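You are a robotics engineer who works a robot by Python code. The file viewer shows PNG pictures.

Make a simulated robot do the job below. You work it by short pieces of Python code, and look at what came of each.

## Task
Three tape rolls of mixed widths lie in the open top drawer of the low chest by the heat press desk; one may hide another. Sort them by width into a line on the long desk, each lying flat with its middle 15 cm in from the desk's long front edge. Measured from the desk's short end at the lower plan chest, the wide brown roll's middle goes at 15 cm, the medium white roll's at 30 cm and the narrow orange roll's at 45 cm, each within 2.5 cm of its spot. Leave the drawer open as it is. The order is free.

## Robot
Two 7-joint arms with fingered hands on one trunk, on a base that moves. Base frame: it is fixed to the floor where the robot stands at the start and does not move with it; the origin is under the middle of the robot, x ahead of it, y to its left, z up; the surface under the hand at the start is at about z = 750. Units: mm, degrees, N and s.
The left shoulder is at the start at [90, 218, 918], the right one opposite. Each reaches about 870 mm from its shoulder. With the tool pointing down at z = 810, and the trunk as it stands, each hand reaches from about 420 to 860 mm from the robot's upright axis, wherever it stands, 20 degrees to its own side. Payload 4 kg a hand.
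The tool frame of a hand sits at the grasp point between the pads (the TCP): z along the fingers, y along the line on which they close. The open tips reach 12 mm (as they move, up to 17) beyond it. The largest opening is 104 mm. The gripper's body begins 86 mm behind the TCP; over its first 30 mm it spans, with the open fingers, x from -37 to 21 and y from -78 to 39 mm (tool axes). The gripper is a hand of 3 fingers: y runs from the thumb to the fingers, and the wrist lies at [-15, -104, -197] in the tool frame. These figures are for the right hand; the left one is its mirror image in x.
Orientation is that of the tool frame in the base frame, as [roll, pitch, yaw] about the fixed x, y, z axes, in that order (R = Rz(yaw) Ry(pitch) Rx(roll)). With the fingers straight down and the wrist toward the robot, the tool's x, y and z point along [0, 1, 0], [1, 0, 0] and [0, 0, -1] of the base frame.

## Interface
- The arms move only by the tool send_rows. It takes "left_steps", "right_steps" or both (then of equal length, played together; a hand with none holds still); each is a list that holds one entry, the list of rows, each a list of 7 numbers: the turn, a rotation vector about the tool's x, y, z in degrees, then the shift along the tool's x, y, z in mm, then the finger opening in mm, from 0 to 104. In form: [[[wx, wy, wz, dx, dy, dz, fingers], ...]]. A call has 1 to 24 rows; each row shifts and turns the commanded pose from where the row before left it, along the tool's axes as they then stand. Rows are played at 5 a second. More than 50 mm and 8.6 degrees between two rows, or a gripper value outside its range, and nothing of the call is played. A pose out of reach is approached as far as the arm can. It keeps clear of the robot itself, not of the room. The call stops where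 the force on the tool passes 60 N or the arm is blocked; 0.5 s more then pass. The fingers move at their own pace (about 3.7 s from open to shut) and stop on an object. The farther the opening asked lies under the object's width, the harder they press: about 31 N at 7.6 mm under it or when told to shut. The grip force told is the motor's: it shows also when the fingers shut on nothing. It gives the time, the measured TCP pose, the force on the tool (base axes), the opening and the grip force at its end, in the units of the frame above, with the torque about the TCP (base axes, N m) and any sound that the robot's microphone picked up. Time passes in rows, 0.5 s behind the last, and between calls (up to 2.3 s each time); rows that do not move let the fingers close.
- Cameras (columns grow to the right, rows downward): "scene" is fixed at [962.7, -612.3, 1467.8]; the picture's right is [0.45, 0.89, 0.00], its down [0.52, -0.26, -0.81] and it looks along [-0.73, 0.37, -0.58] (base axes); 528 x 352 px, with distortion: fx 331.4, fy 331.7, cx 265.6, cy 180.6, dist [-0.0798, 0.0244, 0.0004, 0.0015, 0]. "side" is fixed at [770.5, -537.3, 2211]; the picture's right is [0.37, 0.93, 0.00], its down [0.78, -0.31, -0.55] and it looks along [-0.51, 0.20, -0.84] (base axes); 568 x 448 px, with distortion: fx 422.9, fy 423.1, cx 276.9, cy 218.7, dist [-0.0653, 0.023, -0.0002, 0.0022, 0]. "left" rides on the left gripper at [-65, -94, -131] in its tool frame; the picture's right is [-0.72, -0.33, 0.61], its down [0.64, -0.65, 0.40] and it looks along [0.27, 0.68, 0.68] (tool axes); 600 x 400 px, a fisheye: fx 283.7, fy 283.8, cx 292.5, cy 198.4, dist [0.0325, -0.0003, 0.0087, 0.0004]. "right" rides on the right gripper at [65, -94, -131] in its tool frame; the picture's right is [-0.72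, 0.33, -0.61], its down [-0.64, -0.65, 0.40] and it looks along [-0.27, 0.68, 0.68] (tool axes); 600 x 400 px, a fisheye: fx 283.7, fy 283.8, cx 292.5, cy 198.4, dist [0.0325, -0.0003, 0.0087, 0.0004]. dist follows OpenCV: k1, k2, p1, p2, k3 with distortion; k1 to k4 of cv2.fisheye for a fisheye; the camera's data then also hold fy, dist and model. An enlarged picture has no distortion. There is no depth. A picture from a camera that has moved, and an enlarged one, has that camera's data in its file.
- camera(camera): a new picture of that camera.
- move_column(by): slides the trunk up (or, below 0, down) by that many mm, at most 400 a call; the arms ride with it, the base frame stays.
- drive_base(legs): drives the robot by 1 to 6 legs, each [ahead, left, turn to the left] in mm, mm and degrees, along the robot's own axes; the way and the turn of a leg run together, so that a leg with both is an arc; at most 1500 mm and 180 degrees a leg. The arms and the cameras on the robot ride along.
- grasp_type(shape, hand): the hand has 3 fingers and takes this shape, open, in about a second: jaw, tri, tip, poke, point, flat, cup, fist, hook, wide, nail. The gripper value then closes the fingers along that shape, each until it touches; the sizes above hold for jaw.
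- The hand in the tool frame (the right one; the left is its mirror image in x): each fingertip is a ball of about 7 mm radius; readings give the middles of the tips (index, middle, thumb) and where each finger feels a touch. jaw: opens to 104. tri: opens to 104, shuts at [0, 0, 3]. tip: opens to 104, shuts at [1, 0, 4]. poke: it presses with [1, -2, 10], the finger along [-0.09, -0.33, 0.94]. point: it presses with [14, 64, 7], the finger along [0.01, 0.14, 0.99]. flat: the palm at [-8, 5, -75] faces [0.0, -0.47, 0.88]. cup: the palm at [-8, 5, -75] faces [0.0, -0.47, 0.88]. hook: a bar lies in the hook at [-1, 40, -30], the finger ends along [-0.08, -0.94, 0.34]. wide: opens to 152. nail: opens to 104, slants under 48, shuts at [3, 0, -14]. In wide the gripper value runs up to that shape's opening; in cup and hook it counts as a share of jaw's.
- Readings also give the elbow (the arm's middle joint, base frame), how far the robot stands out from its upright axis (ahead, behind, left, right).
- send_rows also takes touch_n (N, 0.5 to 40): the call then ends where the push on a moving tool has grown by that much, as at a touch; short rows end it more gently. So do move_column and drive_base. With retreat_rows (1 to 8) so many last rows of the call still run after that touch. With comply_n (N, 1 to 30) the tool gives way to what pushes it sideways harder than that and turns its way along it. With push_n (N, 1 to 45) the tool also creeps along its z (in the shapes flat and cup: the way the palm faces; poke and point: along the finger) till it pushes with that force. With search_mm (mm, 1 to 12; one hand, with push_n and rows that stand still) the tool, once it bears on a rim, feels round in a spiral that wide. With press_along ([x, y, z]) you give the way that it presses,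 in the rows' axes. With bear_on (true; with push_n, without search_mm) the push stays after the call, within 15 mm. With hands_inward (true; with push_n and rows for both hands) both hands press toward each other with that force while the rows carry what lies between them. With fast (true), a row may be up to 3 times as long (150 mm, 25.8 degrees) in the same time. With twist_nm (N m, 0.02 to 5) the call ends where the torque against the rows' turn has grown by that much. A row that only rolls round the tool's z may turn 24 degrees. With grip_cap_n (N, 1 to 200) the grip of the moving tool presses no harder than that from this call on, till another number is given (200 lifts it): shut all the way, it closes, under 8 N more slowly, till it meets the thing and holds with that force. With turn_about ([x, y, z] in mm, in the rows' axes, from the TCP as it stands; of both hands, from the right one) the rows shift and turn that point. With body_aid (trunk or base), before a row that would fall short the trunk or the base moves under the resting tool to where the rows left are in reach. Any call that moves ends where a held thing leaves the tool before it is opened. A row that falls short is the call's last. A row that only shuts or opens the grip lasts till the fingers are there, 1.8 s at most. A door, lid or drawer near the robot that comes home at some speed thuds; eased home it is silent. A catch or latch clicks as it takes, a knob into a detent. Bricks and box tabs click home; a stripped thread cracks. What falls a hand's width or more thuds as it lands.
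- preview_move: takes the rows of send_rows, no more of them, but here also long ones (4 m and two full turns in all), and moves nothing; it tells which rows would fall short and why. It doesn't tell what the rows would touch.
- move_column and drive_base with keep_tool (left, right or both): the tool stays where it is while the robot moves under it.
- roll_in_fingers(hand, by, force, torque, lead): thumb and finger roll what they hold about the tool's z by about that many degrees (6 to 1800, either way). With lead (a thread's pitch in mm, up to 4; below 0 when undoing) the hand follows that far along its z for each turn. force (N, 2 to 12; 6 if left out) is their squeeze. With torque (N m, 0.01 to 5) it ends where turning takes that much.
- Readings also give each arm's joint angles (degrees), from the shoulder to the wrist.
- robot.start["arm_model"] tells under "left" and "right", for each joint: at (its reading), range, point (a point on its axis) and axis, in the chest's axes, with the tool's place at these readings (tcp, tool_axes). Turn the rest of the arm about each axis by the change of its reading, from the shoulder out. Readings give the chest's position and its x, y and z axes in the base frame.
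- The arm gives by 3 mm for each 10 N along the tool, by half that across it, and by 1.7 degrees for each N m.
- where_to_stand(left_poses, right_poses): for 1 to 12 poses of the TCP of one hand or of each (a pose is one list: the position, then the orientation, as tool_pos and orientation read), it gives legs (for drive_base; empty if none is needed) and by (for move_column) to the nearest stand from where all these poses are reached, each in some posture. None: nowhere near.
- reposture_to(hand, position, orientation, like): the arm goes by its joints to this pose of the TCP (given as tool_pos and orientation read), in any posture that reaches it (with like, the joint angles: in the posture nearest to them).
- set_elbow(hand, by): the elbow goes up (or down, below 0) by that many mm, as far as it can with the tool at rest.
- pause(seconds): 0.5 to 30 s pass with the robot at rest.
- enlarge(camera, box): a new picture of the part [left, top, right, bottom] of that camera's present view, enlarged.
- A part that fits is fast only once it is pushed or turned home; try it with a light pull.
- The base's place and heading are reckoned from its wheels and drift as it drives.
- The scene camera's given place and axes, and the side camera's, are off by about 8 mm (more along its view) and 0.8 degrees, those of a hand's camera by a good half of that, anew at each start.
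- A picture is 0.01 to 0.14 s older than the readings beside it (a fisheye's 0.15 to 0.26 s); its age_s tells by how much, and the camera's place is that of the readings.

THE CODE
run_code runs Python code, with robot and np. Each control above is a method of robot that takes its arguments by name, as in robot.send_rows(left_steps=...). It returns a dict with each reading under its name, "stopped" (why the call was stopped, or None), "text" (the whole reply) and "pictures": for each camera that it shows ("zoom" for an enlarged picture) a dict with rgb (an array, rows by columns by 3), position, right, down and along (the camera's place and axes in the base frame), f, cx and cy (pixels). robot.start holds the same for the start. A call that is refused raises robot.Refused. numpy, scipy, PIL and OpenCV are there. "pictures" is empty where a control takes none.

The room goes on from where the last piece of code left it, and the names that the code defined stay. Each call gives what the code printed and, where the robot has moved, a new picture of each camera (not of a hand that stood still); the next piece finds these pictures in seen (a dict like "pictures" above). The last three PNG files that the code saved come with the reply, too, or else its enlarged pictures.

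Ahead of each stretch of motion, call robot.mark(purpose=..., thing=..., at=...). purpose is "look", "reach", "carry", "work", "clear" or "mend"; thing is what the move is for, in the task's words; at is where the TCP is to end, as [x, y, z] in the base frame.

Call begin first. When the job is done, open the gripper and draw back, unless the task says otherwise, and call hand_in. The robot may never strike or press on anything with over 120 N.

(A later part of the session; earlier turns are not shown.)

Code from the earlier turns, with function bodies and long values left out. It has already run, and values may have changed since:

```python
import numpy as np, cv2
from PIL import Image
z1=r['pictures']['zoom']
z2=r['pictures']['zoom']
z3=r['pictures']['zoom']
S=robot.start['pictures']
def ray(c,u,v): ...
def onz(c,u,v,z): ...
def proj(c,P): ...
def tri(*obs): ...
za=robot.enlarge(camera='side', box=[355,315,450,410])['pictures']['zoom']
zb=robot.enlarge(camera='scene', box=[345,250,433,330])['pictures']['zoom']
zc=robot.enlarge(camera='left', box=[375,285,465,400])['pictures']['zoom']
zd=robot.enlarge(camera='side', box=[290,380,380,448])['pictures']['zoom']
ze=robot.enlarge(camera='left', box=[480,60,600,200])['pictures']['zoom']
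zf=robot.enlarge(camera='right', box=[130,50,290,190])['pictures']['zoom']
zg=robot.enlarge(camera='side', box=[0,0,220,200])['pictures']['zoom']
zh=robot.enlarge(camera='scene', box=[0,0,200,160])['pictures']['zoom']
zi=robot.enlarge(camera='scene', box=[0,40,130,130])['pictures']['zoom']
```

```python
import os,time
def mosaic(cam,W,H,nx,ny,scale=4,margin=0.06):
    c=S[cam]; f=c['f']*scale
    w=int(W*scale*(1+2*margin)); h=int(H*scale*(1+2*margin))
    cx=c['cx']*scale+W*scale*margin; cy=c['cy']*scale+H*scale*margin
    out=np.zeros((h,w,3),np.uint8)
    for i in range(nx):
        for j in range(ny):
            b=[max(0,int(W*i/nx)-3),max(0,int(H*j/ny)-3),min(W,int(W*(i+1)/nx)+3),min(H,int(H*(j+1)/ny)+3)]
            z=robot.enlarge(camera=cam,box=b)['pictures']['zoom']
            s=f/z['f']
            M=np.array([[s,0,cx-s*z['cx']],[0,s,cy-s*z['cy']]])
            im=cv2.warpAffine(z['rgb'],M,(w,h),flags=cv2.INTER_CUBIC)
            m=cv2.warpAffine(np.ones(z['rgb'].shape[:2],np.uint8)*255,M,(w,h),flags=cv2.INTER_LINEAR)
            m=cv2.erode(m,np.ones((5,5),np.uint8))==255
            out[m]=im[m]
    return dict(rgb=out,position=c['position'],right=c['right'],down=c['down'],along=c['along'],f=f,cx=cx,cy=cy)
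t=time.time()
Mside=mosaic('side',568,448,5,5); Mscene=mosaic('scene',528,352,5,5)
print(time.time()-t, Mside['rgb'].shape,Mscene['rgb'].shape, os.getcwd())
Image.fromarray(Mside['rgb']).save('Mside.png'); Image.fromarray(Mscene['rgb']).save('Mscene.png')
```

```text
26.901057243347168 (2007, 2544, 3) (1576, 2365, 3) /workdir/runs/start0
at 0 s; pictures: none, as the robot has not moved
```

View /workdir/runs/start0/Mside.png

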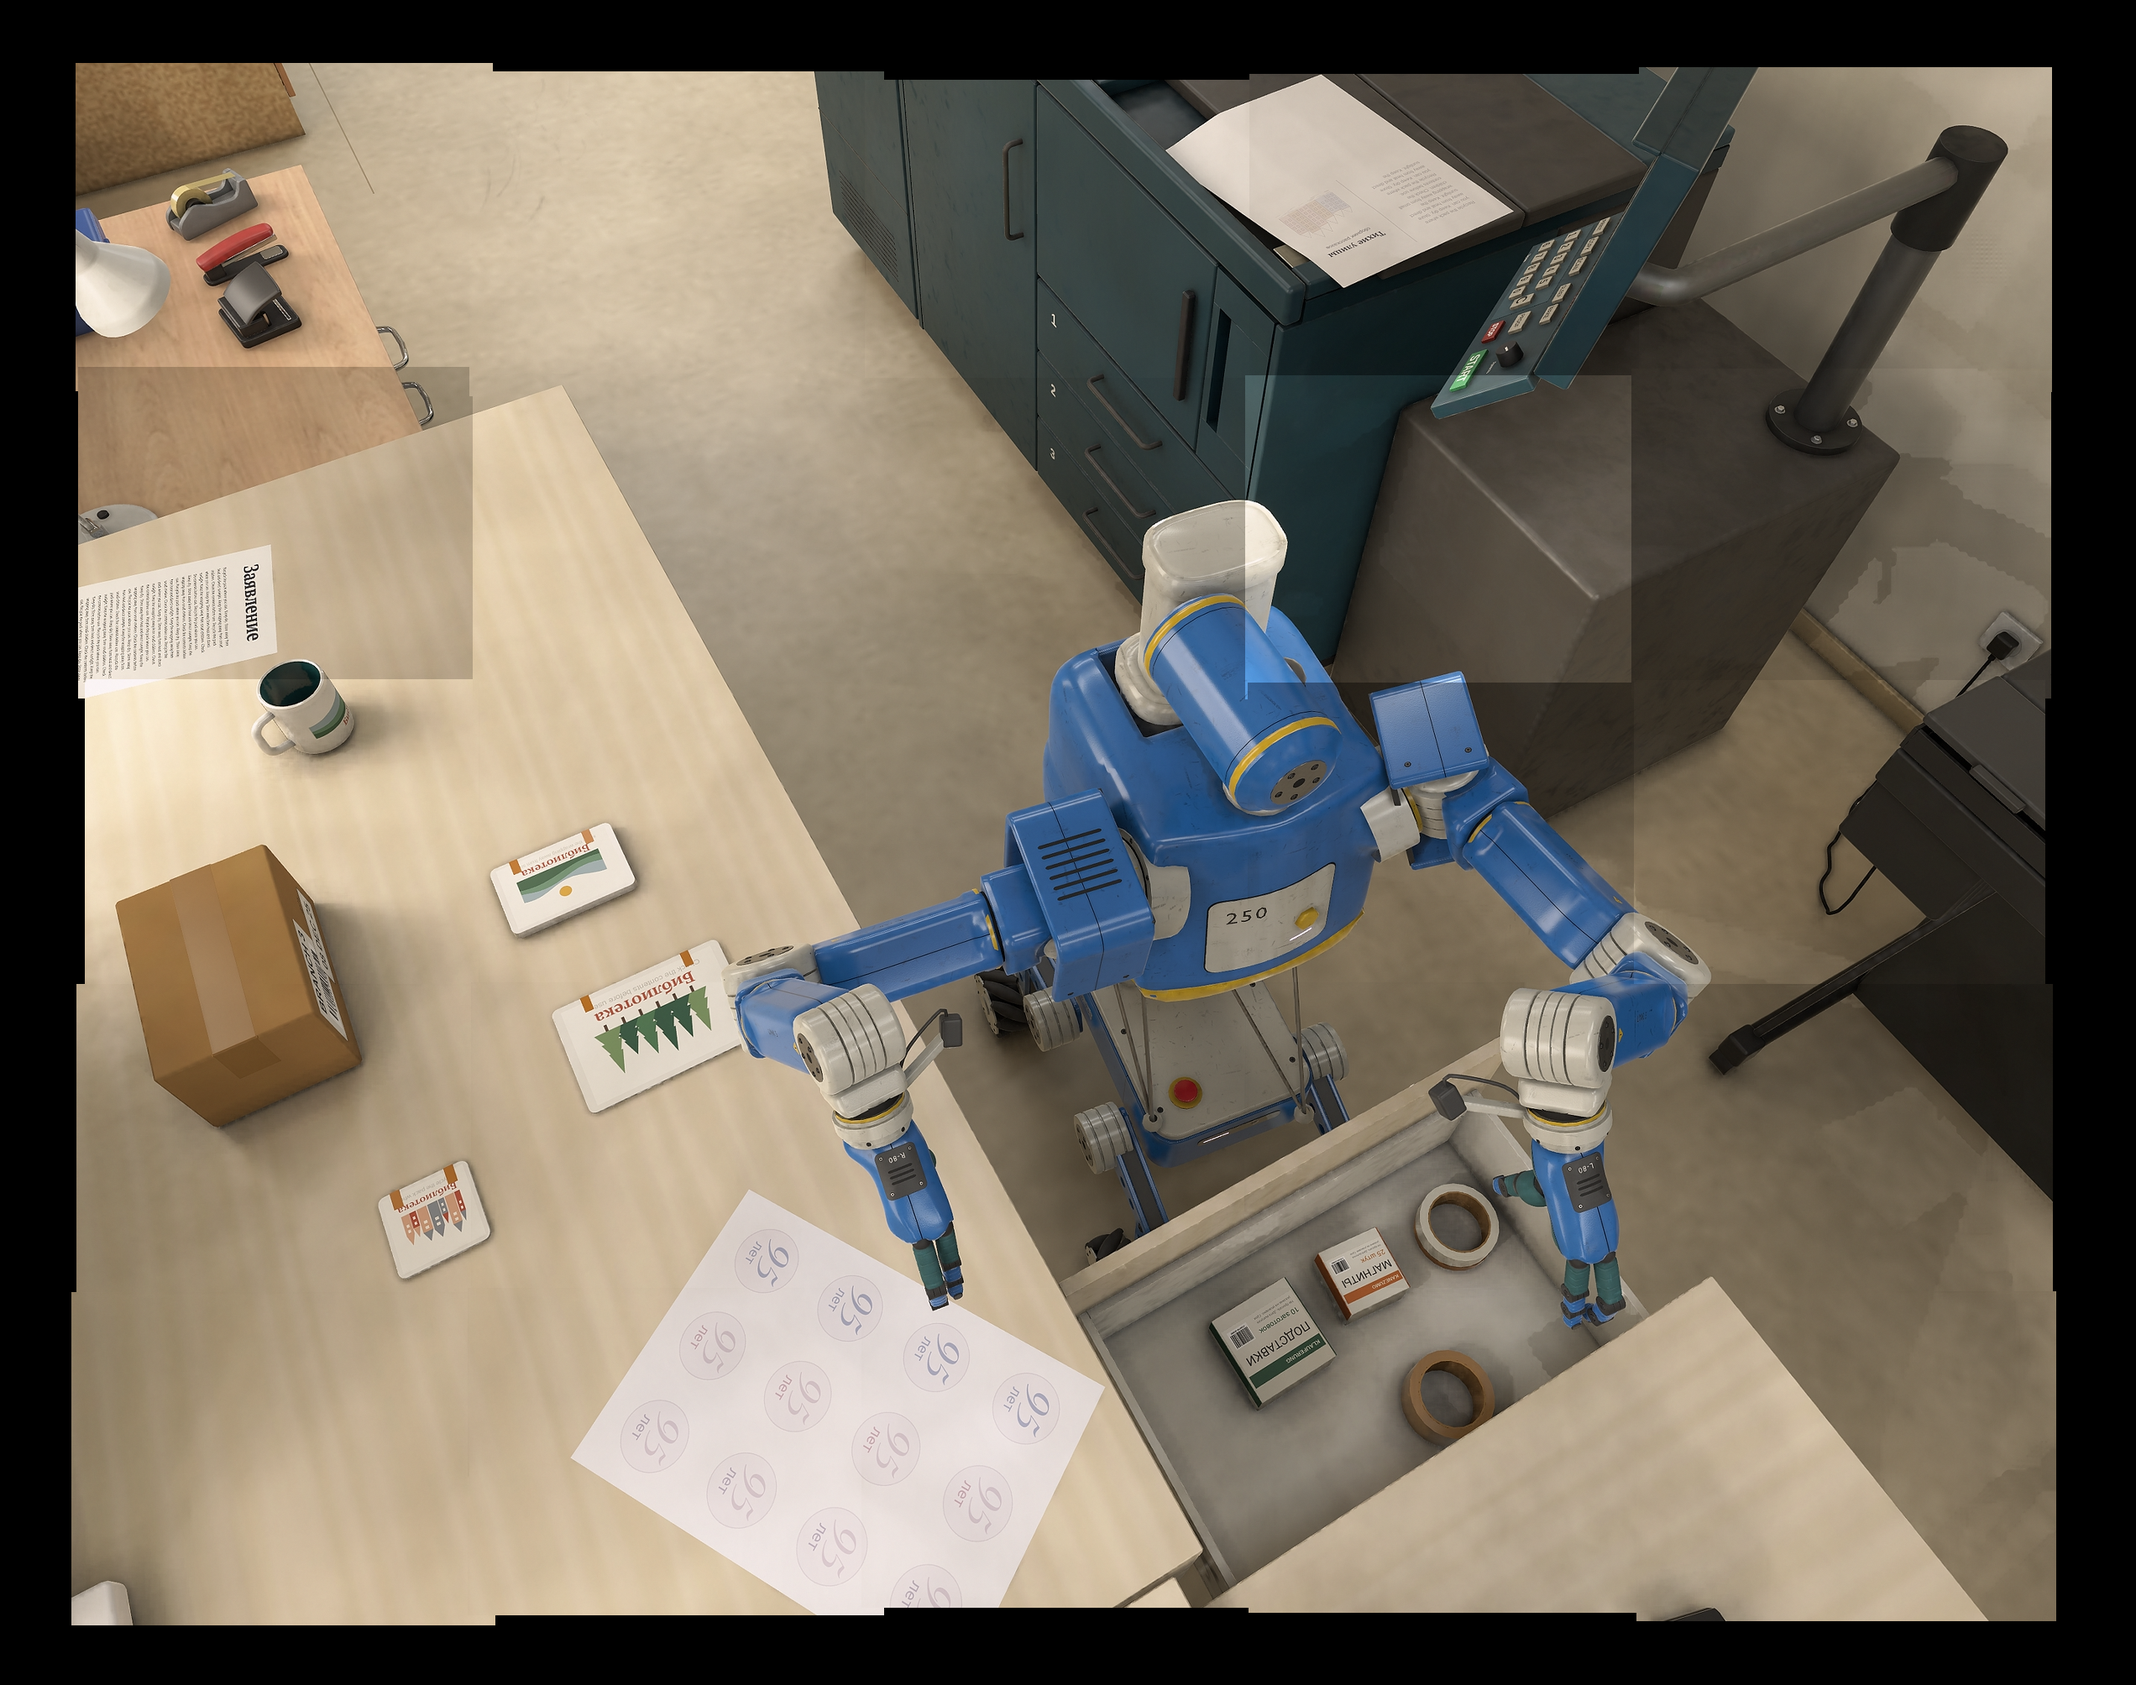

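View /workdir/runs/start0/Mscene.png

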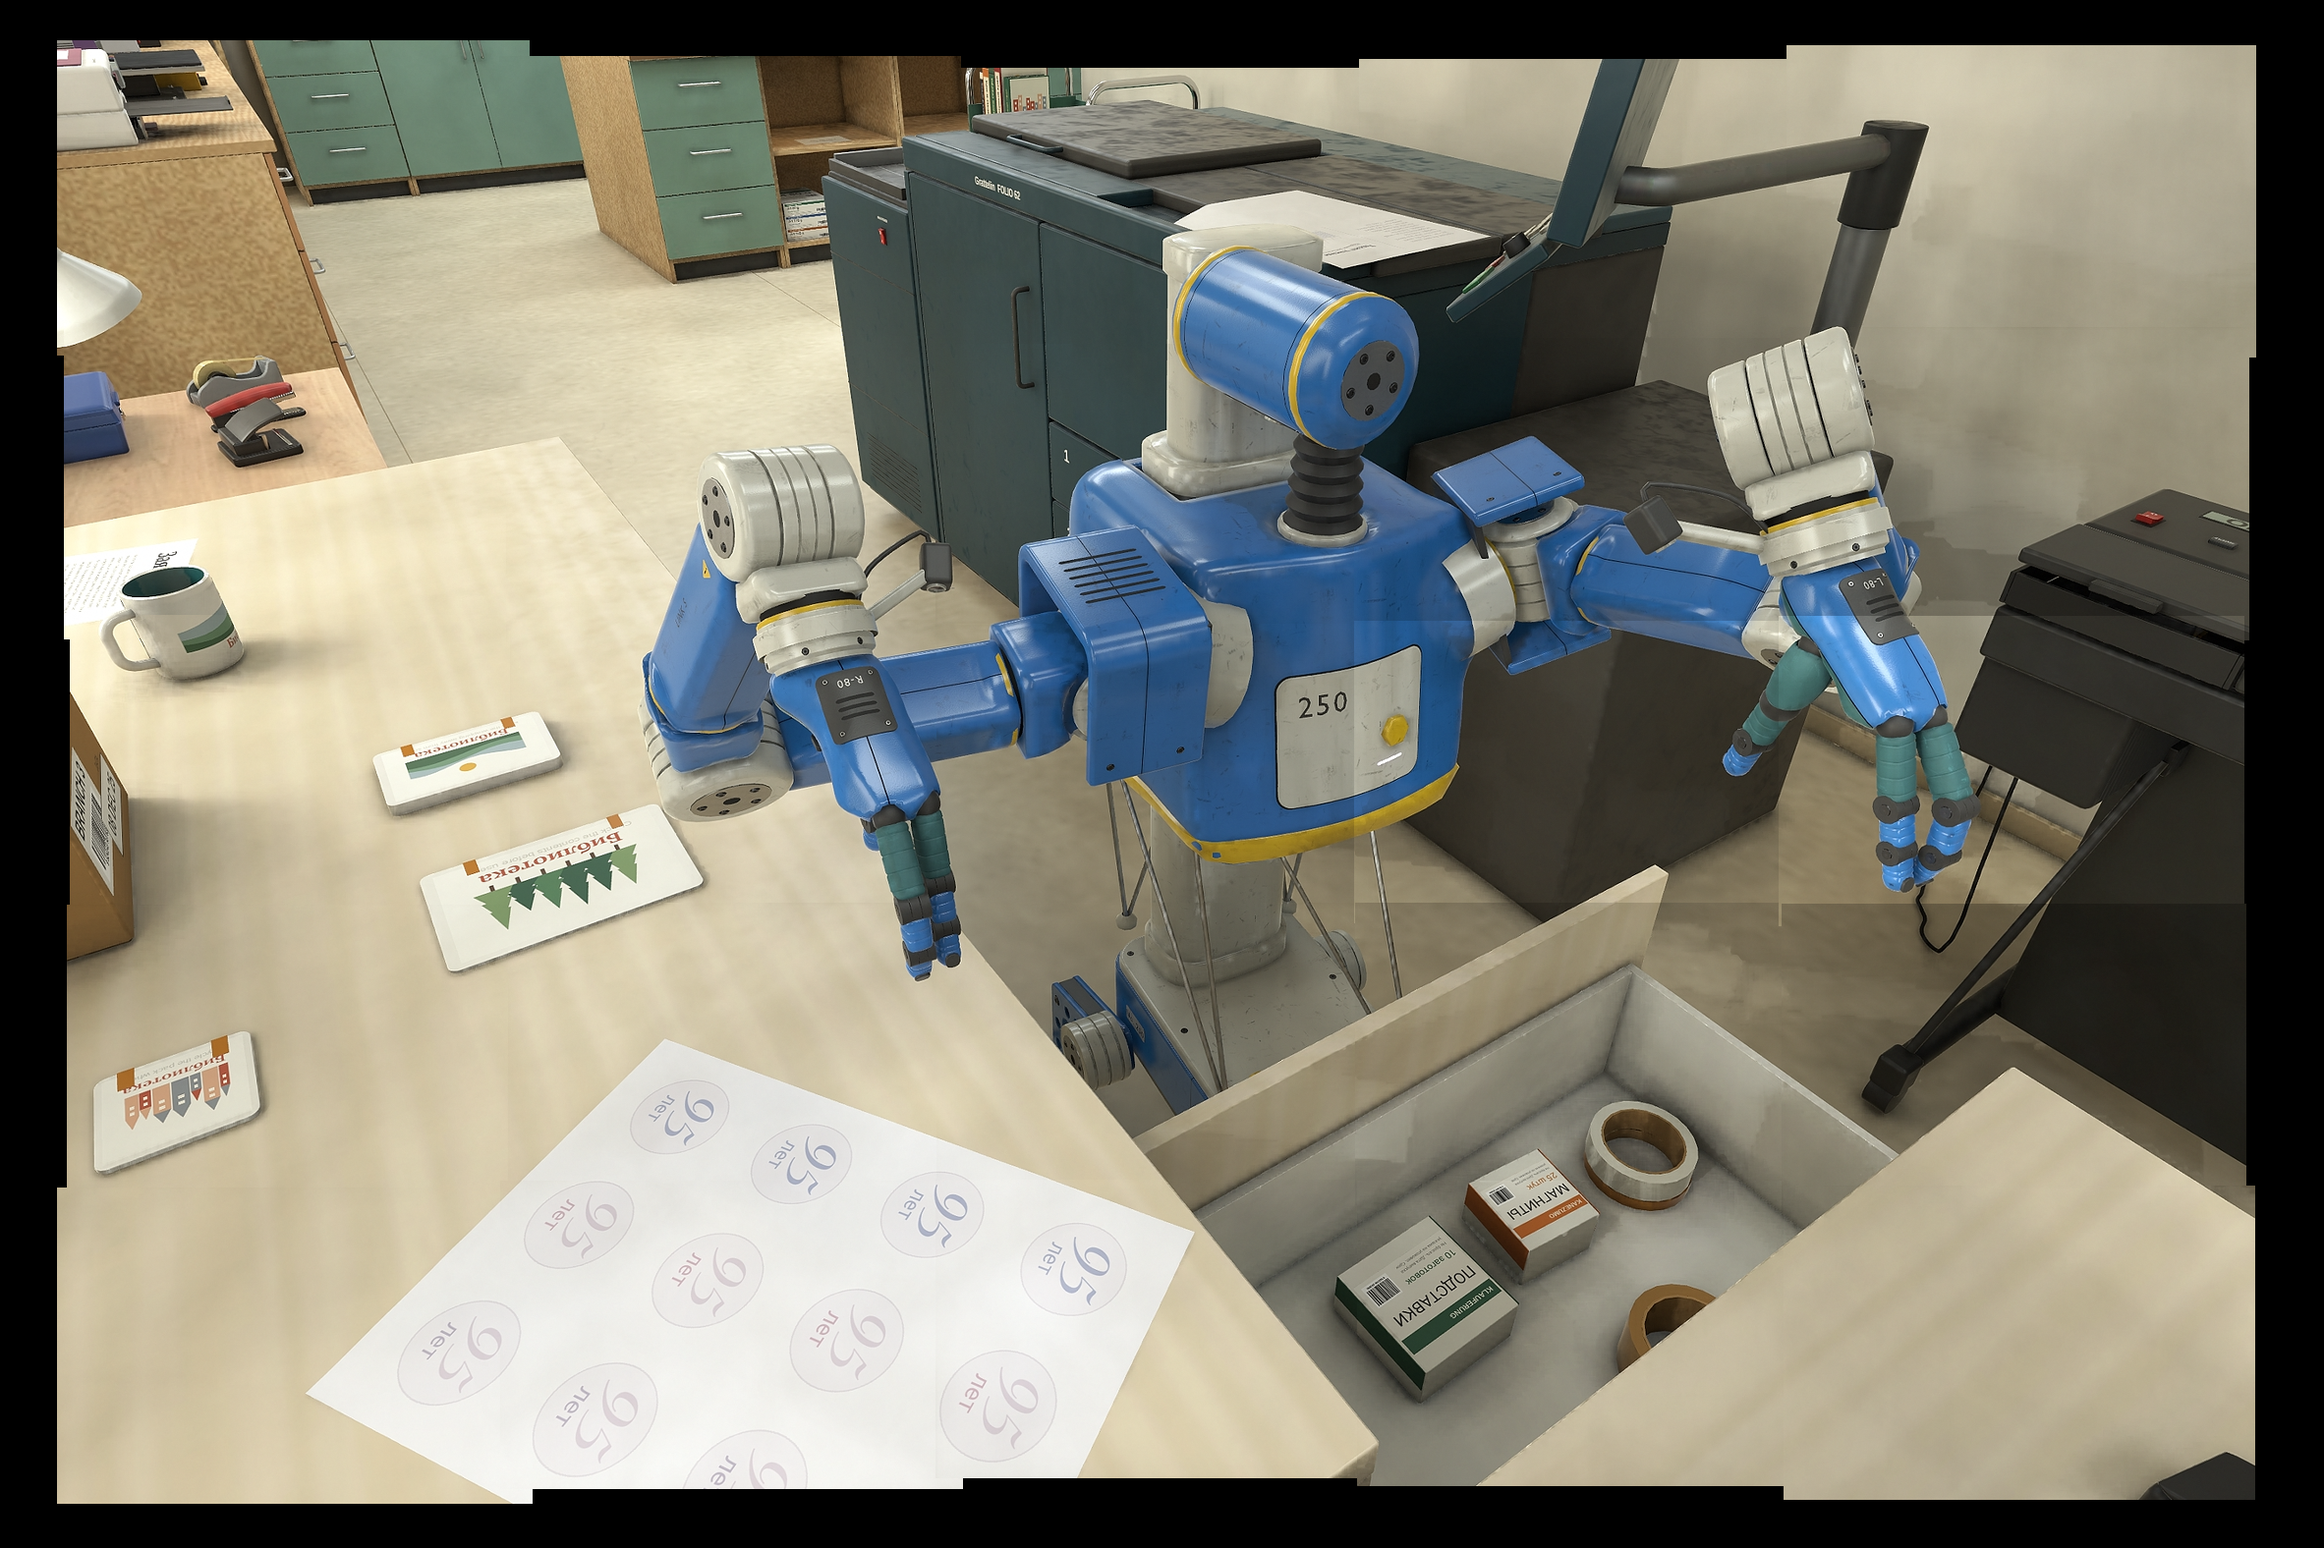

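```python
from scipy.spatial.transform import Rotation as Rot
from scipy.optimize import least_squares
def Rof(o): return Rot.from_euler('xyz',o,degrees=True).as_matrix()
def eul(R): return Rot.from_matrix(R).as_euler('xyz',degrees=True)
ks=2544/2165; kc=2365/2353
def sd(u,v): return ('side',Mside,(u+.5)*ks-.5,(v+.5)*ks-.5,1.5)
def sc(u,v): return ('scene',Mscene,(u+.5)*kc-.5,(v+.5)*kc-.5,1.5)
def L(c,u,v,s=1.5): return ('left',c,u,v,s)
def Rr(c,u,v,s=1.5): return ('right',c,u,v,s)
OBS={
'shA':[sd(759,1206),sc(673,1053)],
'shB':[sd(1120,1406),sc(1209,1248),Rr(zf,206,482)],
'shC':[sd(578,1477),sc(310,1411),Rr(S['right'],369,389.3,1)],
'dnear':[sd(1218,1573),sc(1395,1460),Rr(zf,345,284,3),L(ze,324,496,3)],
'dfar':[sd(570,391),sc(566,444)],
'pap':[sd(274,552),sc(200,547)],
'c1':[sd(777,1278),sc(688,1131)],'c2':[sd(861,1326),sc(811,1179)],
'c3':[sd(949,1376),sc(944,1230),Rr(S['right'],215.8,272,1)],'c4':[sd(1040,1427),sc(1086,1286),Rr(S['right'],205.5,203.7,1)],
'dot':[sd(573,903),sc(474,777)],
'btn':[sd(1324,930),sc(1412,740)],
'head':[sd(1316,793),sc(1390,387)],
'chest':[sd(1735,1294),sc(2038,1081),L(S['left'],272.8,359.5,1)],
'pp1':[sd(1363,291),sc(1361,272)],'pp2':[sd(1533,214),sc(1507,240)],'pp3':[sd(1339,76),sc(1312,193)],
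'lpc':[sd(305,167),sc(343,373)],
'f1':[sd(845,215),sc(873,485)],'f2':[sd(935,333),sc(950,553)],'f3':[sd(1748,740),sc(1797,820)],
'ma':[('side',za,154,104,1.5),('scene',zb,130,87,1.5),L(z3,256,401)],
'mb':[('side',za,199,186,1.5),('scene',zb,193,157,1.5),L(z3,196,311)],
'mc':[('side',za,120,225,1.5),('scene',zb,118,196,1.5),L(z3,260,277)],
'md':[('side',za,77,139,1.5),('scene',zb,55,123,1.5),L(z3,331,367)],
'ga':[('side',z1,191,172,1),('scene',z2,130,174,1),L(z3,376,331)],
'gb':[('side',z1,233,236,1),('scene',z2,187,232,1),L(z3,265,229),Rr(S['right'],55.3,132.8,1)],
'gc':[('side',z1,173,275,1),('scene',z2,128,277,1),L(z3,340,169),Rr(S['right'],88,157.5,1)],
'gd':[('side',z1,132,209,1),('scene',z2,71,212,1),L(z3,471,264)],
'lth':[sd(1520,1202),sc(1757,773)],
'sh1':[sd(1426,775),sc(1508,506)],'sh2':[sd(1488,760),sc(1578,481)],
}
st=robot.start
KNOWN={'lth':(np.array(st['left_tool_pos'])+Rof(st['left_orientation'])@np.array(st['left_fingertips'][2]),2.5)}
DESK=['shA','shB','shC','dnear','dfar','pap','c1','c2','c3','c4']
names=['scene','side','left','right']
def corr(c,p):
    A=np.stack([c['right'],c['down'],c['along']],1).astype(float)
    A2=A@Rot.from_rotvec(np.radians(p[3:])).as_matrix()
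    d=dict(c); d['position']=np.array(c['position'],float)+A@p[:3]; d['right'],d['down'],d['along']=A2.T
    return d
def BA(verbose=True):
    ids=list(OBS)
    P0=np.array([tri(*[(o[1],o[2],o[3]) for o in OBS[i]])[0] for i in ids])
    def res(x,det=False):
        C={n:x[6*i:6*i+6] for i,n in enumerate(names)}; zd_=x[24]; P=x[25:].reshape(-1,3); r=[];D={}
        for n in names:
            k=1 if n in('scene','side') else .55
            r+=list(C[n]/(k*np.array([5,5,9,.5,.5,.5])))
        r.append((zd_-750)/3)
        for i,p in zip(ids,P):
            for n,c,u,v,s in OBS[i]:
                e=(proj(corr(c,C[n]),p)[0]-[u,v])/s; r+=list(e); D.setdefault(i,[]).append(round(float(np.linalg.norm(e)),1))
            if i in DESK: r.append((p[2]-zd_)/0.7)
            if i in KNOWN: r+=list((p-KNOWN[i][0])/KNOWN[i][1])
        return D if det else np.array(r)
    s=least_squares(res,np.r_[np.zeros(24),750,P0.ravel()],loss='soft_l1',f_scale=2)
    x=s.x; C={n:x[6*i:6*i+6] for i,n in enumerate(names)}; P=dict(zip(ids,x[25:].reshape(-1,3)))
    if verbose:
        for n in names: print(n,np.round(C[n],2).tolist())
        print('desk z',x[24]); D=res(x,True)
        for i in ids: print(i,P[i],D[i])
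    return C,P
CC,PP=BA()
d=PP['dnear']-PP['dfar']; print(np.linalg.norm(d),np.degrees(np.arctan2(d[1],d[0])))
for h in('left','right'):
    T=np.array(st[h+'_tool_pos'])+(Rof(st[h+'_orientation'])@np.array(st[h+'_fingertips']).T).T
    print(h,proj(corr(Mside,CC['side']),T)/ks,proj(corr(Mscene,CC['scene']),T)/kc)
```

```text
scene [-2.79, 9.8, 5.82, 0.21, 0.18, -0.43]
side [4.07, 0.55, -5.08, 0.08, 0.01, -0.17]
left [2.08, 0.03, 1.54, -0.1, 0.08, -0.38]
right [0.4, -0.52, -4.93, -0.04, 0.2, 0.41]
desk z 749.7687892600609
shA [ 193.2 -638.5  749.8] [0.1, 0.1]
shB [ 513.4 -365.9  749.9] [0.6, 0.4, 0.5]
shC [ 385.6 -864.8  749.9] [0.3, 0.1, 0.8]
dnear [ 678.2 -337.5  749.7] [1.3, 0.5, 0.7, 0.6]
dfar [-1153.1  -575.9   749.7] [0.1, 0.2]
pap [ -965.4 -1026.4   749.7] [0.2, 0.3]
c1 [ 272.6 -641.3  749.8] [0.3, 0.2]
c2 [ 349.5 -576.   749.7] [0.2, 0.2]
c3 [ 426.6 -510.1  749.7] [0.2, 0.2, 0.1]
c4 [ 503.4 -444.7  749.6] [0.7, 0.8, 0.4]
dot [-234.5 -745.5  762.8] [0.3, 0.2]
btn [134.2  43.6 795.4] [0.2, 0.2]
head [ 160.9  -39.6 1143.9] [0.1, 0.1]
chest [639.4 268.7 721.3] [0.5, 0.4, 0.8]
pp1 [-634.6  462.8 1002.4] [0.3, 0.4]
pp2 [-700.3  766.7 1003.6] [0.2, 0.3]
pp3 [-1116.1   676.7  1005. ] [0.2, 0.3]
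lpc [-2153.7  -926.2   618.3] [0.4, 0.5]
f1 [-2396.5   156.6   110.3] [0.1, 0.2]
f2 [-1885.1   209.9   116.2] [1.6, 2.4]
f3 [-293.8 1306.3   19.1] [0.4, 0.4]
ma [421.4  39.9 512.4] [0.8, 0.6, 0.1]
mb [499.9  40.2 512.5] [0.5, 0.2, 0.4]
mc [502.9 -39.5 514. ] [0.8, 0.4, 0.7]
md [423.2 -38.8 511.1] [0.4, 0.2, 0.4]
ga [432.8 -90.6 506.1] [0.3, 0.6, 0.6]
gb [535.6 -75.8 504.8] [0.6, 0.5, 0.3, 0.1]
gc [ 550.9 -177.2  502. ] [0.1, 0.2, 0.4, 0.6]
gd [ 447.8 -192.4  505.5] [1.0, 0.5, 0.5]
lth [ 534.   -14.  1018.1] [0.4, 0.5]
sh1 [ 95.5 148.5 992.3] [0.1, 0.1]
sh2 [ 113.7  207.3 1012.3] [0.7, 0.7]
1846.7661646721851 7.418794976378324
left [[1588.3 1337.5]
 [1607.2 1330.5]
 [1519.3 1203.6]] [[1913.2  892.7]
 [1937.   885. ]
 [1754.9  776.5]]
right [[ 966.5 1305.2]
 [ 949.  1314.9]
 [ 915.8 1183.6]] [[958.9 964.4]
 [930.9 976.1]
 [886.  847.8]]
at 0 s; pictures: none, as the robot has not moved
```

```python
TH=np.radians(7.42); U=np.array([np.cos(TH),np.sin(TH),0]); V=np.array([-np.sin(TH),np.cos(TH),0]); RM=np.stack([U,V,[0,0,1]],1)
def room(P): return np.array(P)@RM
def base(P): return np.array(P,float)@RM.T
def T(*o):
    P,e=tri(*[(corr(a[1],CC[a[0]]),a[2],a[3]) for a in o]); return room(P),np.round(e,1)
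def Z(a,z): return room(onz(corr(a[1],CC[a[0]]),a[2],a[3],z))
for k in ['dnear','dfar','chest','f1','f2','f3','lpc','pp1','ma','mb','mc','md','ga','gb','gc','gd','pap']: print(k,room(PP[k]))
print('end edge',Z(sd(80,552),750),Z(sc(66,534),750),'front edge',Z(sd(870,938),750),Z(sc(676,590),750),Z(sc(1150,1160),750))
print('floor corner',T(sd(1470,1156),sc(1625,1084),L(z3,181,538)))
print('box top corner inner',Z(sc(1650,985),600),Z(sc(1650,985),610),Z(sc(1650,985),590))
print('side top',Z(sc(1918,1172),600),Z(sd(1664,1338),600),Z(L(z3,0,323),600),Z(L(z3,128,600),600))
print('front panel top corner',[Z(sc(1689,884),z) for z in (680,690,700)],[Z(sd(1085,1315),z) for z in (680,690,700)],[Z(sd(1076,1299),z) for z in (680,690,700)],[Z(sc(1676,876),z) for z in (680,690,700)])
print('front panel right',[Z(Rr(S['right'],114,227),z) for z in (680,690,700)])
print('mag bottom',T(('side',za,113,236,1),('scene',zb,113,232,1)),'green bottom',T(sd(1276,1429),sc(1439,1419)))
print('printer corner top',Z(sd(1310,290),1000),Z(sd(1305,330),950))
print('panel corner',T(sd(1453,418),sc(1468,320)))
print('black box top',T(sd(1421,411),sc(1430,452)),T(sd(1925,462),sc(1916,462)), 'bottom',Z(sc(1565,935),0),Z(sd(1570,830),0))
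print('handle',T(sd(1020,150),sc(1027,297)),T(sd(1022,238),sc(1032,388)))
print('stand foot',T(sd(1745,1075),sc(1905,1105)))
print('wheel FR',Z(sd(1120,1262),100),Z(Rr(S['right'],35,297),60),'wheel RR',Z(sd(1015,1015),60),Z(sd(992,1015),60))
print('hub',T(sd(1068,1035),sc(1112,1062)),Z(sd(1118,1152),200),Z(sd(1340,1068),200))
print('mug',T(sd(294,692),sc(167,591)))
print('column top',T(sd(1230,545),sc(1258,240)))
print('lamp', T(sd(171,275),sc(143,300)))
zw1=robot.enlarge(camera='side', box=[380,320,418,354])['pictures']['zoom']
zw2=robot.enlarge(camera='scene', box=[365,254,404,288])['pictures']['zoom']
zw3=robot.enlarge(camera='right', box=[30,66,84,122])['pictures']['zoom']
```

```text
dnear [ 628.9 -422.2  749.7]
dfar [-1217.9  -422.2   749.7]
chest [668.8 183.9 721.3]
f1 [-2356.2   464.7   110.3]
f2 [-1842.2   451.5   116.2]
f3 [-122.6 1333.3   19.1]
lpc [-2255.3  -640.3   618.3]
pp1 [-569.5  540.9 1002.4]
ma [423.  -14.8 512.4]
mb [500.9 -24.7 512.5]
mc [ 493.6 -104.1  514. ]
md [414.6 -93.1 511.1]
ga [ 417.5 -145.7  506.1]
gb [ 521.4 -144.3  504.8]
gc [ 523.4 -246.9  502. ]
gd [ 419.2 -248.6  505.5]
pap [-1089.9  -893.1   749.7]
end edge [-1220.3 -1130.6   750. ] [-1225.4 -1032.3   750. ] front edge [-125.6 -422.7  750. ] [-642.6 -431.3  750. ] [ 383.1 -422.2  750. ]
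floor corner (array([369.8, 150.6, 466.8]), array([0.8, 0.5, 0.3]))
box top corner inner [366.5 148.8 600. ] [372.4 138.4 610. ] [360.6 159.1 590. ]
side top [633.2 154.8 600. ] [663.9 148.6 600. ] [594.4 158.7 600. ] [379.8 164.8 600. ]
front panel top corner [array([342.4, 207.2, 680. ]), array([349.3, 195. , 690. ]), array([356.1, 182.9, 700. ])] [array([ 354.7, -405.3,  680. ]), array([ 357. , -406.8,  690. ]), array([ 359.2, -408.2,  700. ])] [array([ 335.8, -405.5,  680. ]), array([ 338.1, -406.9,  690. ]), array([ 340.5, -408.4,  700. ])] [array([327.7, 206.7, 680. ]), array([334.7, 194.6, 690. ]), array([341.8, 182.5, 700. ])]
front panel right [array([ 361.7, -408.1,  680. ]), array([ 358.3, -409.2,  690. ]), array([ 354.9, -410.3,  700. ])]
mag bottom (array([ 494.3, -100.2,  465.5]), array([1.2, 1.2])) green bottom (array([ 523.7, -245.2,  464.4]), array([0., 0.]))
printer corner top [-608.4  481.1 1000. ] [-593.   471.2  950. ]
panel corner (array([-304.5,  487.1, 1006.8]), array([0.5, 0.5]))
black box top (array([-598.4,  741.6,  696.4]), array([2.5, 2.5])) (array([-128.1, 1328.3,  709.2]), array([0.9, 0.9])) bottom [-149.9  745.3    0. ] [-131.8  913.     0. ]
handle (array([-1364.7,   437.6,   810.9]), array([0.7, 0.7])) (array([-1365.9,   438. ,   643.1]), array([0.3, 0.3]))
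stand foot (array([400.7, 812. ,  55.9]), array([2.6, 2.6]))
wheel FR [ 182.6 -237.4  100. ] [ 216.1 -236.    60. ] wheel RR [-265.5 -175.8   60. ] [-283.9 -209.2   60. ]
hub (array([-106.8, -165.1,  264.3]), array([0.2, 0.2])) [  66.2 -177.3  200. ] [113.4 184.5 200. ]
mug (array([-725.3, -906.8,  842.4]), array([0.4, 0.4]))
column top (array([-109.7,   11.8, 1189.5]), array([0.6, 0.6]))
lamp (array([-1430. ,  -861.9,   970.5]), array([0., 0.]))
at 0 s; pictures: 064_zoom.png, 065_zoom.png, 066_zoom.png
```

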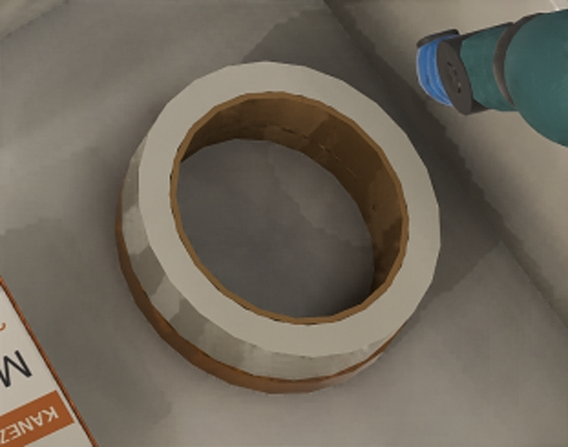

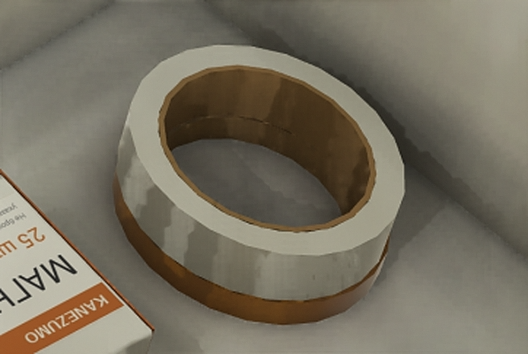

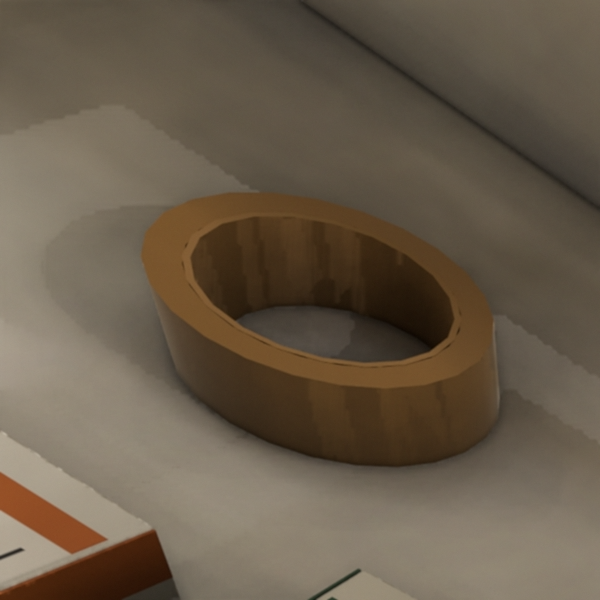

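```python
def fitc(obs,z=None,r=None,c=None):
    def un(x):
        return (x[:2] if c is None else np.array(c)), (x[2] if z is None else z), (x[3] if r is None else r)
    def res(x):
        cc,zz,rr=un(x); o=[]
        for n,cam,pts in obs:
            for u,v in pts: o.append(np.linalg.norm(Z((n,cam,u,v),zz)[:2]-cc)-rr)
        return np.array(o)
    n,cam,pts=obs[0]; z0=z or 500; p=np.mean([Z((n,cam,u,v),z0) for u,v in pts],0)
    s=least_squares(res,[p[0],p[1],z0,48]); cc,zz,rr=un(s.x)
    return cc,round(zz,1),round(rr,1),round(float(np.std(s.fun)),2)
w1=[(261,61),(327,72),(391,115),(431,175),(440,240),(420,298),(376,341),(316,356),(250,343),(190,300),(150,240),(139,175),(158,116),(202,76)]
w2=[(235,45),(300,60),(362,98),(398,150),(404,195),(382,236),(325,256),(262,248),(198,222),(148,175),(128,122),(142,78),(182,52)]
W=fitc([('side',zw1,w1),('scene',zw2,w2),('left',z3,[(140,344),(185,372),(202,420),(172,460),(125,430),(107,378)])]); print('white top',W)
print('white inner',fitc([('scene',zw2,[(230,70),(290,82),(345,120),(370,170),(355,212),(300,226),(235,210),(180,168),(165,120),(185,82)])],z=W[1]))
print('white bottom',fitc([('scene',zw2,[(118,180),(140,226),(190,268),(250,293),(310,298),(360,280),(385,250)])],c=W[0],r=W[2]))
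ob=[('scene',zw2,[(114,205),(135,250),(185,294),(245,319),(305,324),(350,308),(378,276)]),('side',zw1,[(117,235),(130,290),(170,347),(228,383),(290,393),(345,378)])]
print('orange bottom',fitc(ob),fitc(ob,z=465))
B=fitc([('right',zw3,[(142,250),(160,212),(210,195),(280,195),(360,212),(430,248),(480,290),(495,330),(480,365),(430,384),(360,386),(280,371),(205,335),(158,292)]),
 ('left',zc,[(225,35),(285,55),(322,100),(328,160),(300,202),(250,212),(195,190),(157,135),(155,80),(185,44)]),
 ('side',za,[(245,270),(285,285),(310,320),(311,355),(255,389),(220,368),(201,325),(210,287)])]); print('brown top',B)
print('brown bottom',fitc([('right',zw3,[(180,375),(230,420),(300,452),(380,465),(450,457),(495,425)])],c=B[0],r=B[2]))
print('brown inner',fitc([('right',zw3,[(192,265),(215,228),(280,217),(360,236),(430,280),(455,325),(420,356),(340,359),(260,335),(207,297)])],z=B[1]))
r=robot.preview_move(left_steps=[[[0,0,0,0,0,300,60]]]); print(r)
```

```text
white top (array([464.8,  81.8]), np.float64(500.0), np.float64(48.2), 0.85)
white inner (array([465.1,  82.1]), np.float64(500.0), np.float64(35.6), 0.73)
white bottom (array([464.8,  81.8]), np.float64(476.3), np.float64(48.2), 0.27)
orange bottom (array([ 736. , -611.3]), np.float64(1552.3), np.float64(266.3), 2.75) (array([466.5,  80.6]), 465, np.float64(47.8), 0.72)
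brown top (array([619.5, -52.3]), np.float64(507.0), np.float64(48.0), 1.09)
brown bottom (array([619.5, -52.3]), np.float64(459.8), np.float64(48.0), 0.48)
brown inner (array([618.6, -51.6]), np.float64(507.0), np.float64(35.4), 0.72)
{'stopped': None, 'text': 'every row is in reach\nleft fingertips at the last pose, as now bent (base frame): [[650.0, -19.0, 718.0], [651.0, -2.0, 717.0], [533.0, -13.0, 719.0]]', 'every row is in reach': '', 'left fingertips at the last pose, as now bent (base frame)': [[650.0, -19.0, 718.0], [651.0, -2.0, 717.0], [533.0, -13.0, 719.0]], 'pictures': {}}
at 0 s; pictures: scene, side
```

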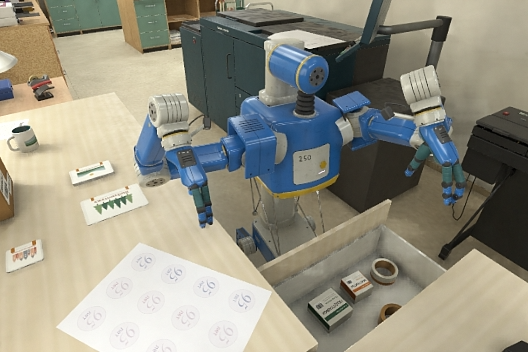

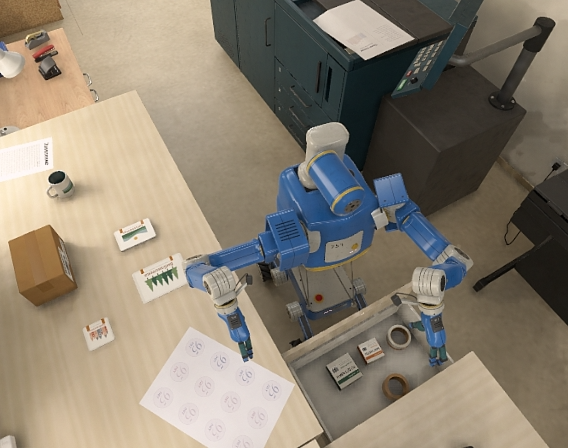

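```python
AM=robot.start['arm_model']
def fk(h,q,cp,cA):
    m=AM[h]; R=np.eye(3); t=np.zeros(3); pts=[]; axs=[]
    for i in range(7):
        p=np.array(m['point'][i]); a=np.array(m['axis'][i]); a=a/np.linalg.norm(a)
        pts.append(R@p+t); axs.append(R@a)
        Ri=Rot.from_rotvec(a*np.radians(q[i]-m['at'][i])).as_matrix()
        t=R@(p-Ri@p)+t; R=R@Ri
    tcp=R@np.array(m['tcp'])+t; TR=R@np.array(m['tool_axes']).T
    return cp+cA@tcp, cA@TR, cp+np.array(pts)@cA.T, np.array(axs)@cA.T
def chest(r): return np.array(r['chest position']),np.array(r['chest axes']).T
cp0,cA0=chest(st)
for h in('left','right'):
    p,R,pts,ax=fk(h,st[h+'_joint angles'],cp0,cA0); print(h,p,eul(R),pts[3],st[h+'_elbow'])
def Rpsi(psi):  # tool down, tool y at angle psi from the room's X axis
    return Rof([180,0,90+psi+np.degrees(TH)])
def ik(h,p,R,cp,cA,q0,ez=None,w=0.02):
    rg=np.array(AM[h]['range'])
    def res(q):
        a,b,pts,_=fk(h,q,cp,cA)
        r=np.r_[a-p,200*Rot.from_matrix(R.T@b).as_rotvec(),w*(q-q0)]
        return r if ez is None else np.r_[r,0.1*(pts[3][2]-ez)]
    s=least_squares(res,np.clip(q0,rg[:,0]+.1,rg[:,1]-.1),bounds=(rg[:,0],rg[:,1]))
    return s.x,float(np.linalg.norm(s.fun[:6]))
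BOX={'panel':([336,-410,430],[358,192,698]),'front':([357,-385,450],[371,164,600]),'lwall':([357,149,450],[900,164,600]),'rwall':([357,-385,450],[900,-368,600]),
'chesttop':([668,-415,697],[1150,186,722]),'desk':([-1218,-1300,715],[629,-422,750]),'mag':([414,-104,460],[501,-15,513]),'green':([417,-249,460],[524,-144,506]),
'printer':([-2400,437,0],[-590,1200,1010]),'ppanel':([-560,480,1000],[-290,800,1500]),'mug':([-780,-990,750],[-675,-860,845]),'lamp':([-1520,-1100,900],[-1350,-855,1150]),'case':([850,-400,720],[1150,0,1050])}
def dbox(P,b):
    return np.linalg.norm(np.maximum(0,np.maximum(np.array(b[0])-P,P-np.array(b[1]))),axis=-1)
def spheres(h,q,cp,cA):
    p,R,pts,ax=fk(h,q,cp,cA); s=1 if h=='right' else -1
    seg=lambda a,b,n:[a+(b-a)*t for t in np.linspace(0,1,n)]
    tl=lambda x,y,z:p+R@np.array([s*x,y,z])
    return {'upper':(seg(pts[1],pts[3],8),52),'elbow':([pts[3]],65),'fore':(seg(pts[3],pts[5],12),48),'wrist':([pts[5]],56),
            'flange':(seg(pts[5],tl(-15,-55,-132),4),42),'palm':(seg(tl(-8,-40,-110),tl(-3,25,-75),4),32),'cam':([tl(65,-94,-131),tl(69,-104,-141)],24)}
def clear(h,q,cp,cA,n=4):
    o=[]
    for k,(P,r) in spheres(h,q,cp,cA).items():
        P=room(np.array(P))
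        for b in BOX: o.append((round(float(dbox(P,BOX[b]).min()-r)),k,b))
    return sorted(o)[:n]
def pinch(c,psi,z,r=42): # fingers inside, thumb outside
    a=np.radians(psi); return base([c[0]-r*np.cos(a),c[1]-r*np.sin(a),z])
cS=np.array([465.8,81.2]); cB=np.array([619.3,-52.0])
for dz in (0,130):
  for h,c,psis,z in (('left',cS,(80,95,110),478),('right',cB,(0,30,50),495)):
    for psi in psis:
      for ez in (800,900):
        q0=np.array([40,50,-40,70,0,-50,0.]) if h=='left' else np.array([40,50,40,70,0,-50,0.])
        q,e=ik(h,pinch(c,psi,z),Rpsi(psi),cp0+[0,0,dz],cA0,np.array(st[h+'_joint angles']),ez+dz/2)
        print(dz,h,psi,ez,np.round(q),round(e,1),room(fk(h,q,cp0+[0,0,dz],cA0)[2][3]).round(),clear(h,q,cp0+[0,0,dz],cA0,3))
```

```text
left [ 591.7  -12.2 1022.1] [179.9   0.1  90. ] [ 401.1  224.9 1003.1] [399.7, 225.3, 1005.6]
right [ 369.7 -484.7  972.1] [179.9   0.1  90. ] [  73.3 -545.7  915.6] [74.0, -547.8, 915.2]
0 left 80 800 [  64.   28.  -88.   97.   60. -110.  172.] 0.6 [411. 243. 781.] [(12, 'wrist', 'panel'), (16, 'fore', 'panel'), (23, 'flange', 'front')]
0 left 80 900 [  66.   28.  -90.   96.   63. -107.  172.] 4.0 [416. 239. 793.] [(15, 'wrist', 'panel'), (20, 'fore', 'panel'), (25, 'flange', 'front')]
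0 left 95 800 [  57.   26.  -76.   87.   59. -115.  172.] 13.8 [395. 242. 749.] [(15, 'elbow', 'panel'), (15, 'fore', 'panel'), (28, 'upper', 'panel')]
0 left 95 900 [  57.   26.  -76.   87.   60. -115.  172.] 13.9 [396. 241. 750.] [(16, 'elbow', 'panel'), (17, 'fore', 'panel'), (29, 'upper', 'panel')]
0 left 110 800 [  56.   23.  -71.   75.   63. -115.  172.] 34.9 [393. 229. 744.] [(3, 'elbow', 'panel'), (15, 'fore', 'panel'), (16, 'upper', 'panel')]
0 left 110 900 [  57.   23.  -71.   75.   64. -115.  172.] 35.0 [395. 228. 746.] [(5, 'elbow', 'panel'), (16, 'fore', 'panel'), (18, 'upper', 'panel')]
0 right 0 800 [ 66.  29. -86.  90.  32. -64.  85.] 0.0 [ 342. -341.  797.] [(19, 'fore', 'panel'), (29, 'elbow', 'desk'), (34, 'elbow', 'panel')]
0 right 0 900 [  87.   26. -112.   90.   41.  -51.  106.] 0.1 [ 376. -296.  896.] [(54, 'fore', 'panel'), (59, 'wrist', 'panel'), (67, 'palm', 'mag')]
0 right 30 800 [ 63.  37. -81.  89.  45. -42.  44.] 0.0 [ 321. -384.  797.] [(-4, 'elbow', 'desk'), (9, 'upper', 'desk'), (13, 'fore', 'desk')]
0 right 30 900 [  85.   34. -111.   89.   43.  -26.   72.] 0.1 [ 361. -346.  895.] [(66, 'fore', 'panel'), (71, 'cam', 'front'), (73, 'palm', 'mag')]
0 right 50 800 [  83.   35. -110.   79.  -75.   15.  172.] 6.8 [ 358. -353.  887.] [(68, 'wrist', 'chesttop'), (73, 'flange', 'chesttop'), (76, 'fore', 'chesttop')]
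0 right 50 900 [  85.   35. -113.   81.   94.  -13.    6.] 0.0 [ 360. -349.  895.] [(75, 'wrist', 'chesttop'), (78, 'flange', 'chesttop'), (81, 'palm', 'green')]
130 left 80 800 [  59.   17. -100.   75.   57.  -93.  170.] 0.0 [388. 197. 863.] [(12, 'wrist', 'panel'), (14, 'fore', 'panel'), (22, 'flange', 'front')]
130 left 80 900 [  65.   15. -110.   74.   67.  -86.  172.] 2.8 [401. 177. 890.] [(15, 'wrist', 'panel'), (20, 'fore', 'panel'), (25, 'flange', 'front')]
130 left 95 800 [ 54.  15. -89.  65.  57. -98. 172.] 0.6 [373. 193. 842.] [(34, 'fore', 'panel'), (41, 'palm', 'mag'), (47, 'flange', 'front')]
130 left 95 900 [ 56.  15. -93.  65.  61. -96. 172.] 3.6 [379. 188. 851.] [(39, 'fore', 'panel'), (41, 'palm', 'mag'), (50, 'flange', 'front')]
130 left 110 800 [  46.   11.  -70.   56.   46. -105.  172.] 1.1 [346. 183. 811.] [(30, 'fore', 'panel'), (41, 'palm', 'mag'), (48, 'elbow', 'panel')]
130 left 110 900 [  47.   11.  -72.   55.   49. -104.  172.] 3.4 [350. 181. 816.] [(34, 'fore', 'panel'), (41, 'palm', 'mag'), (53, 'elbow', 'panel')]
130 right 0 800 [ 57.  18. -92.  69.  22. -50.  88.] 0.0 [ 322. -295.  861.] [(34, 'fore', 'panel'), (59, 'wrist', 'panel'), (67, 'palm', 'mag')]
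130 right 0 900 [  81.    8. -131.   68.   36.  -36.  123.] 0.1 [ 372. -220.  956.] [(57, 'fore', 'panel'), (59, 'wrist', 'panel'), (67, 'palm', 'mag')]
130 right 30 800 [ 54.  25. -86.  67.  39. -28.  42.] 0.0 [ 309. -334.  861.] [(42, 'fore', 'panel'), (71, 'cam', 'front'), (73, 'palm', 'mag')]
130 right 30 900 [  77.   18. -127.   67.   15.  -15.  108.] 0.2 [ 367. -275.  951.] [(71, 'cam', 'front'), (73, 'palm', 'mag'), (76, 'cam', 'panel')]
130 right 50 800 [ 54.  24. -83.  57.  85. -24. -21.] 0.0 [ 311. -329.  861.] [(55, 'fore', 'panel'), (75, 'wrist', 'chesttop'), (78, 'flange', 'chesttop')]
130 right 50 900 [  73.   20. -122.   57.  164.   -6.  -64.] 0.5 [ 358. -292.  933.] [(76, 'wrist', 'chesttop'), (78, 'flange', 'chesttop'), (81, 'palm', 'green')]
at 0 s; pictures: none, as the robot has not moved
```

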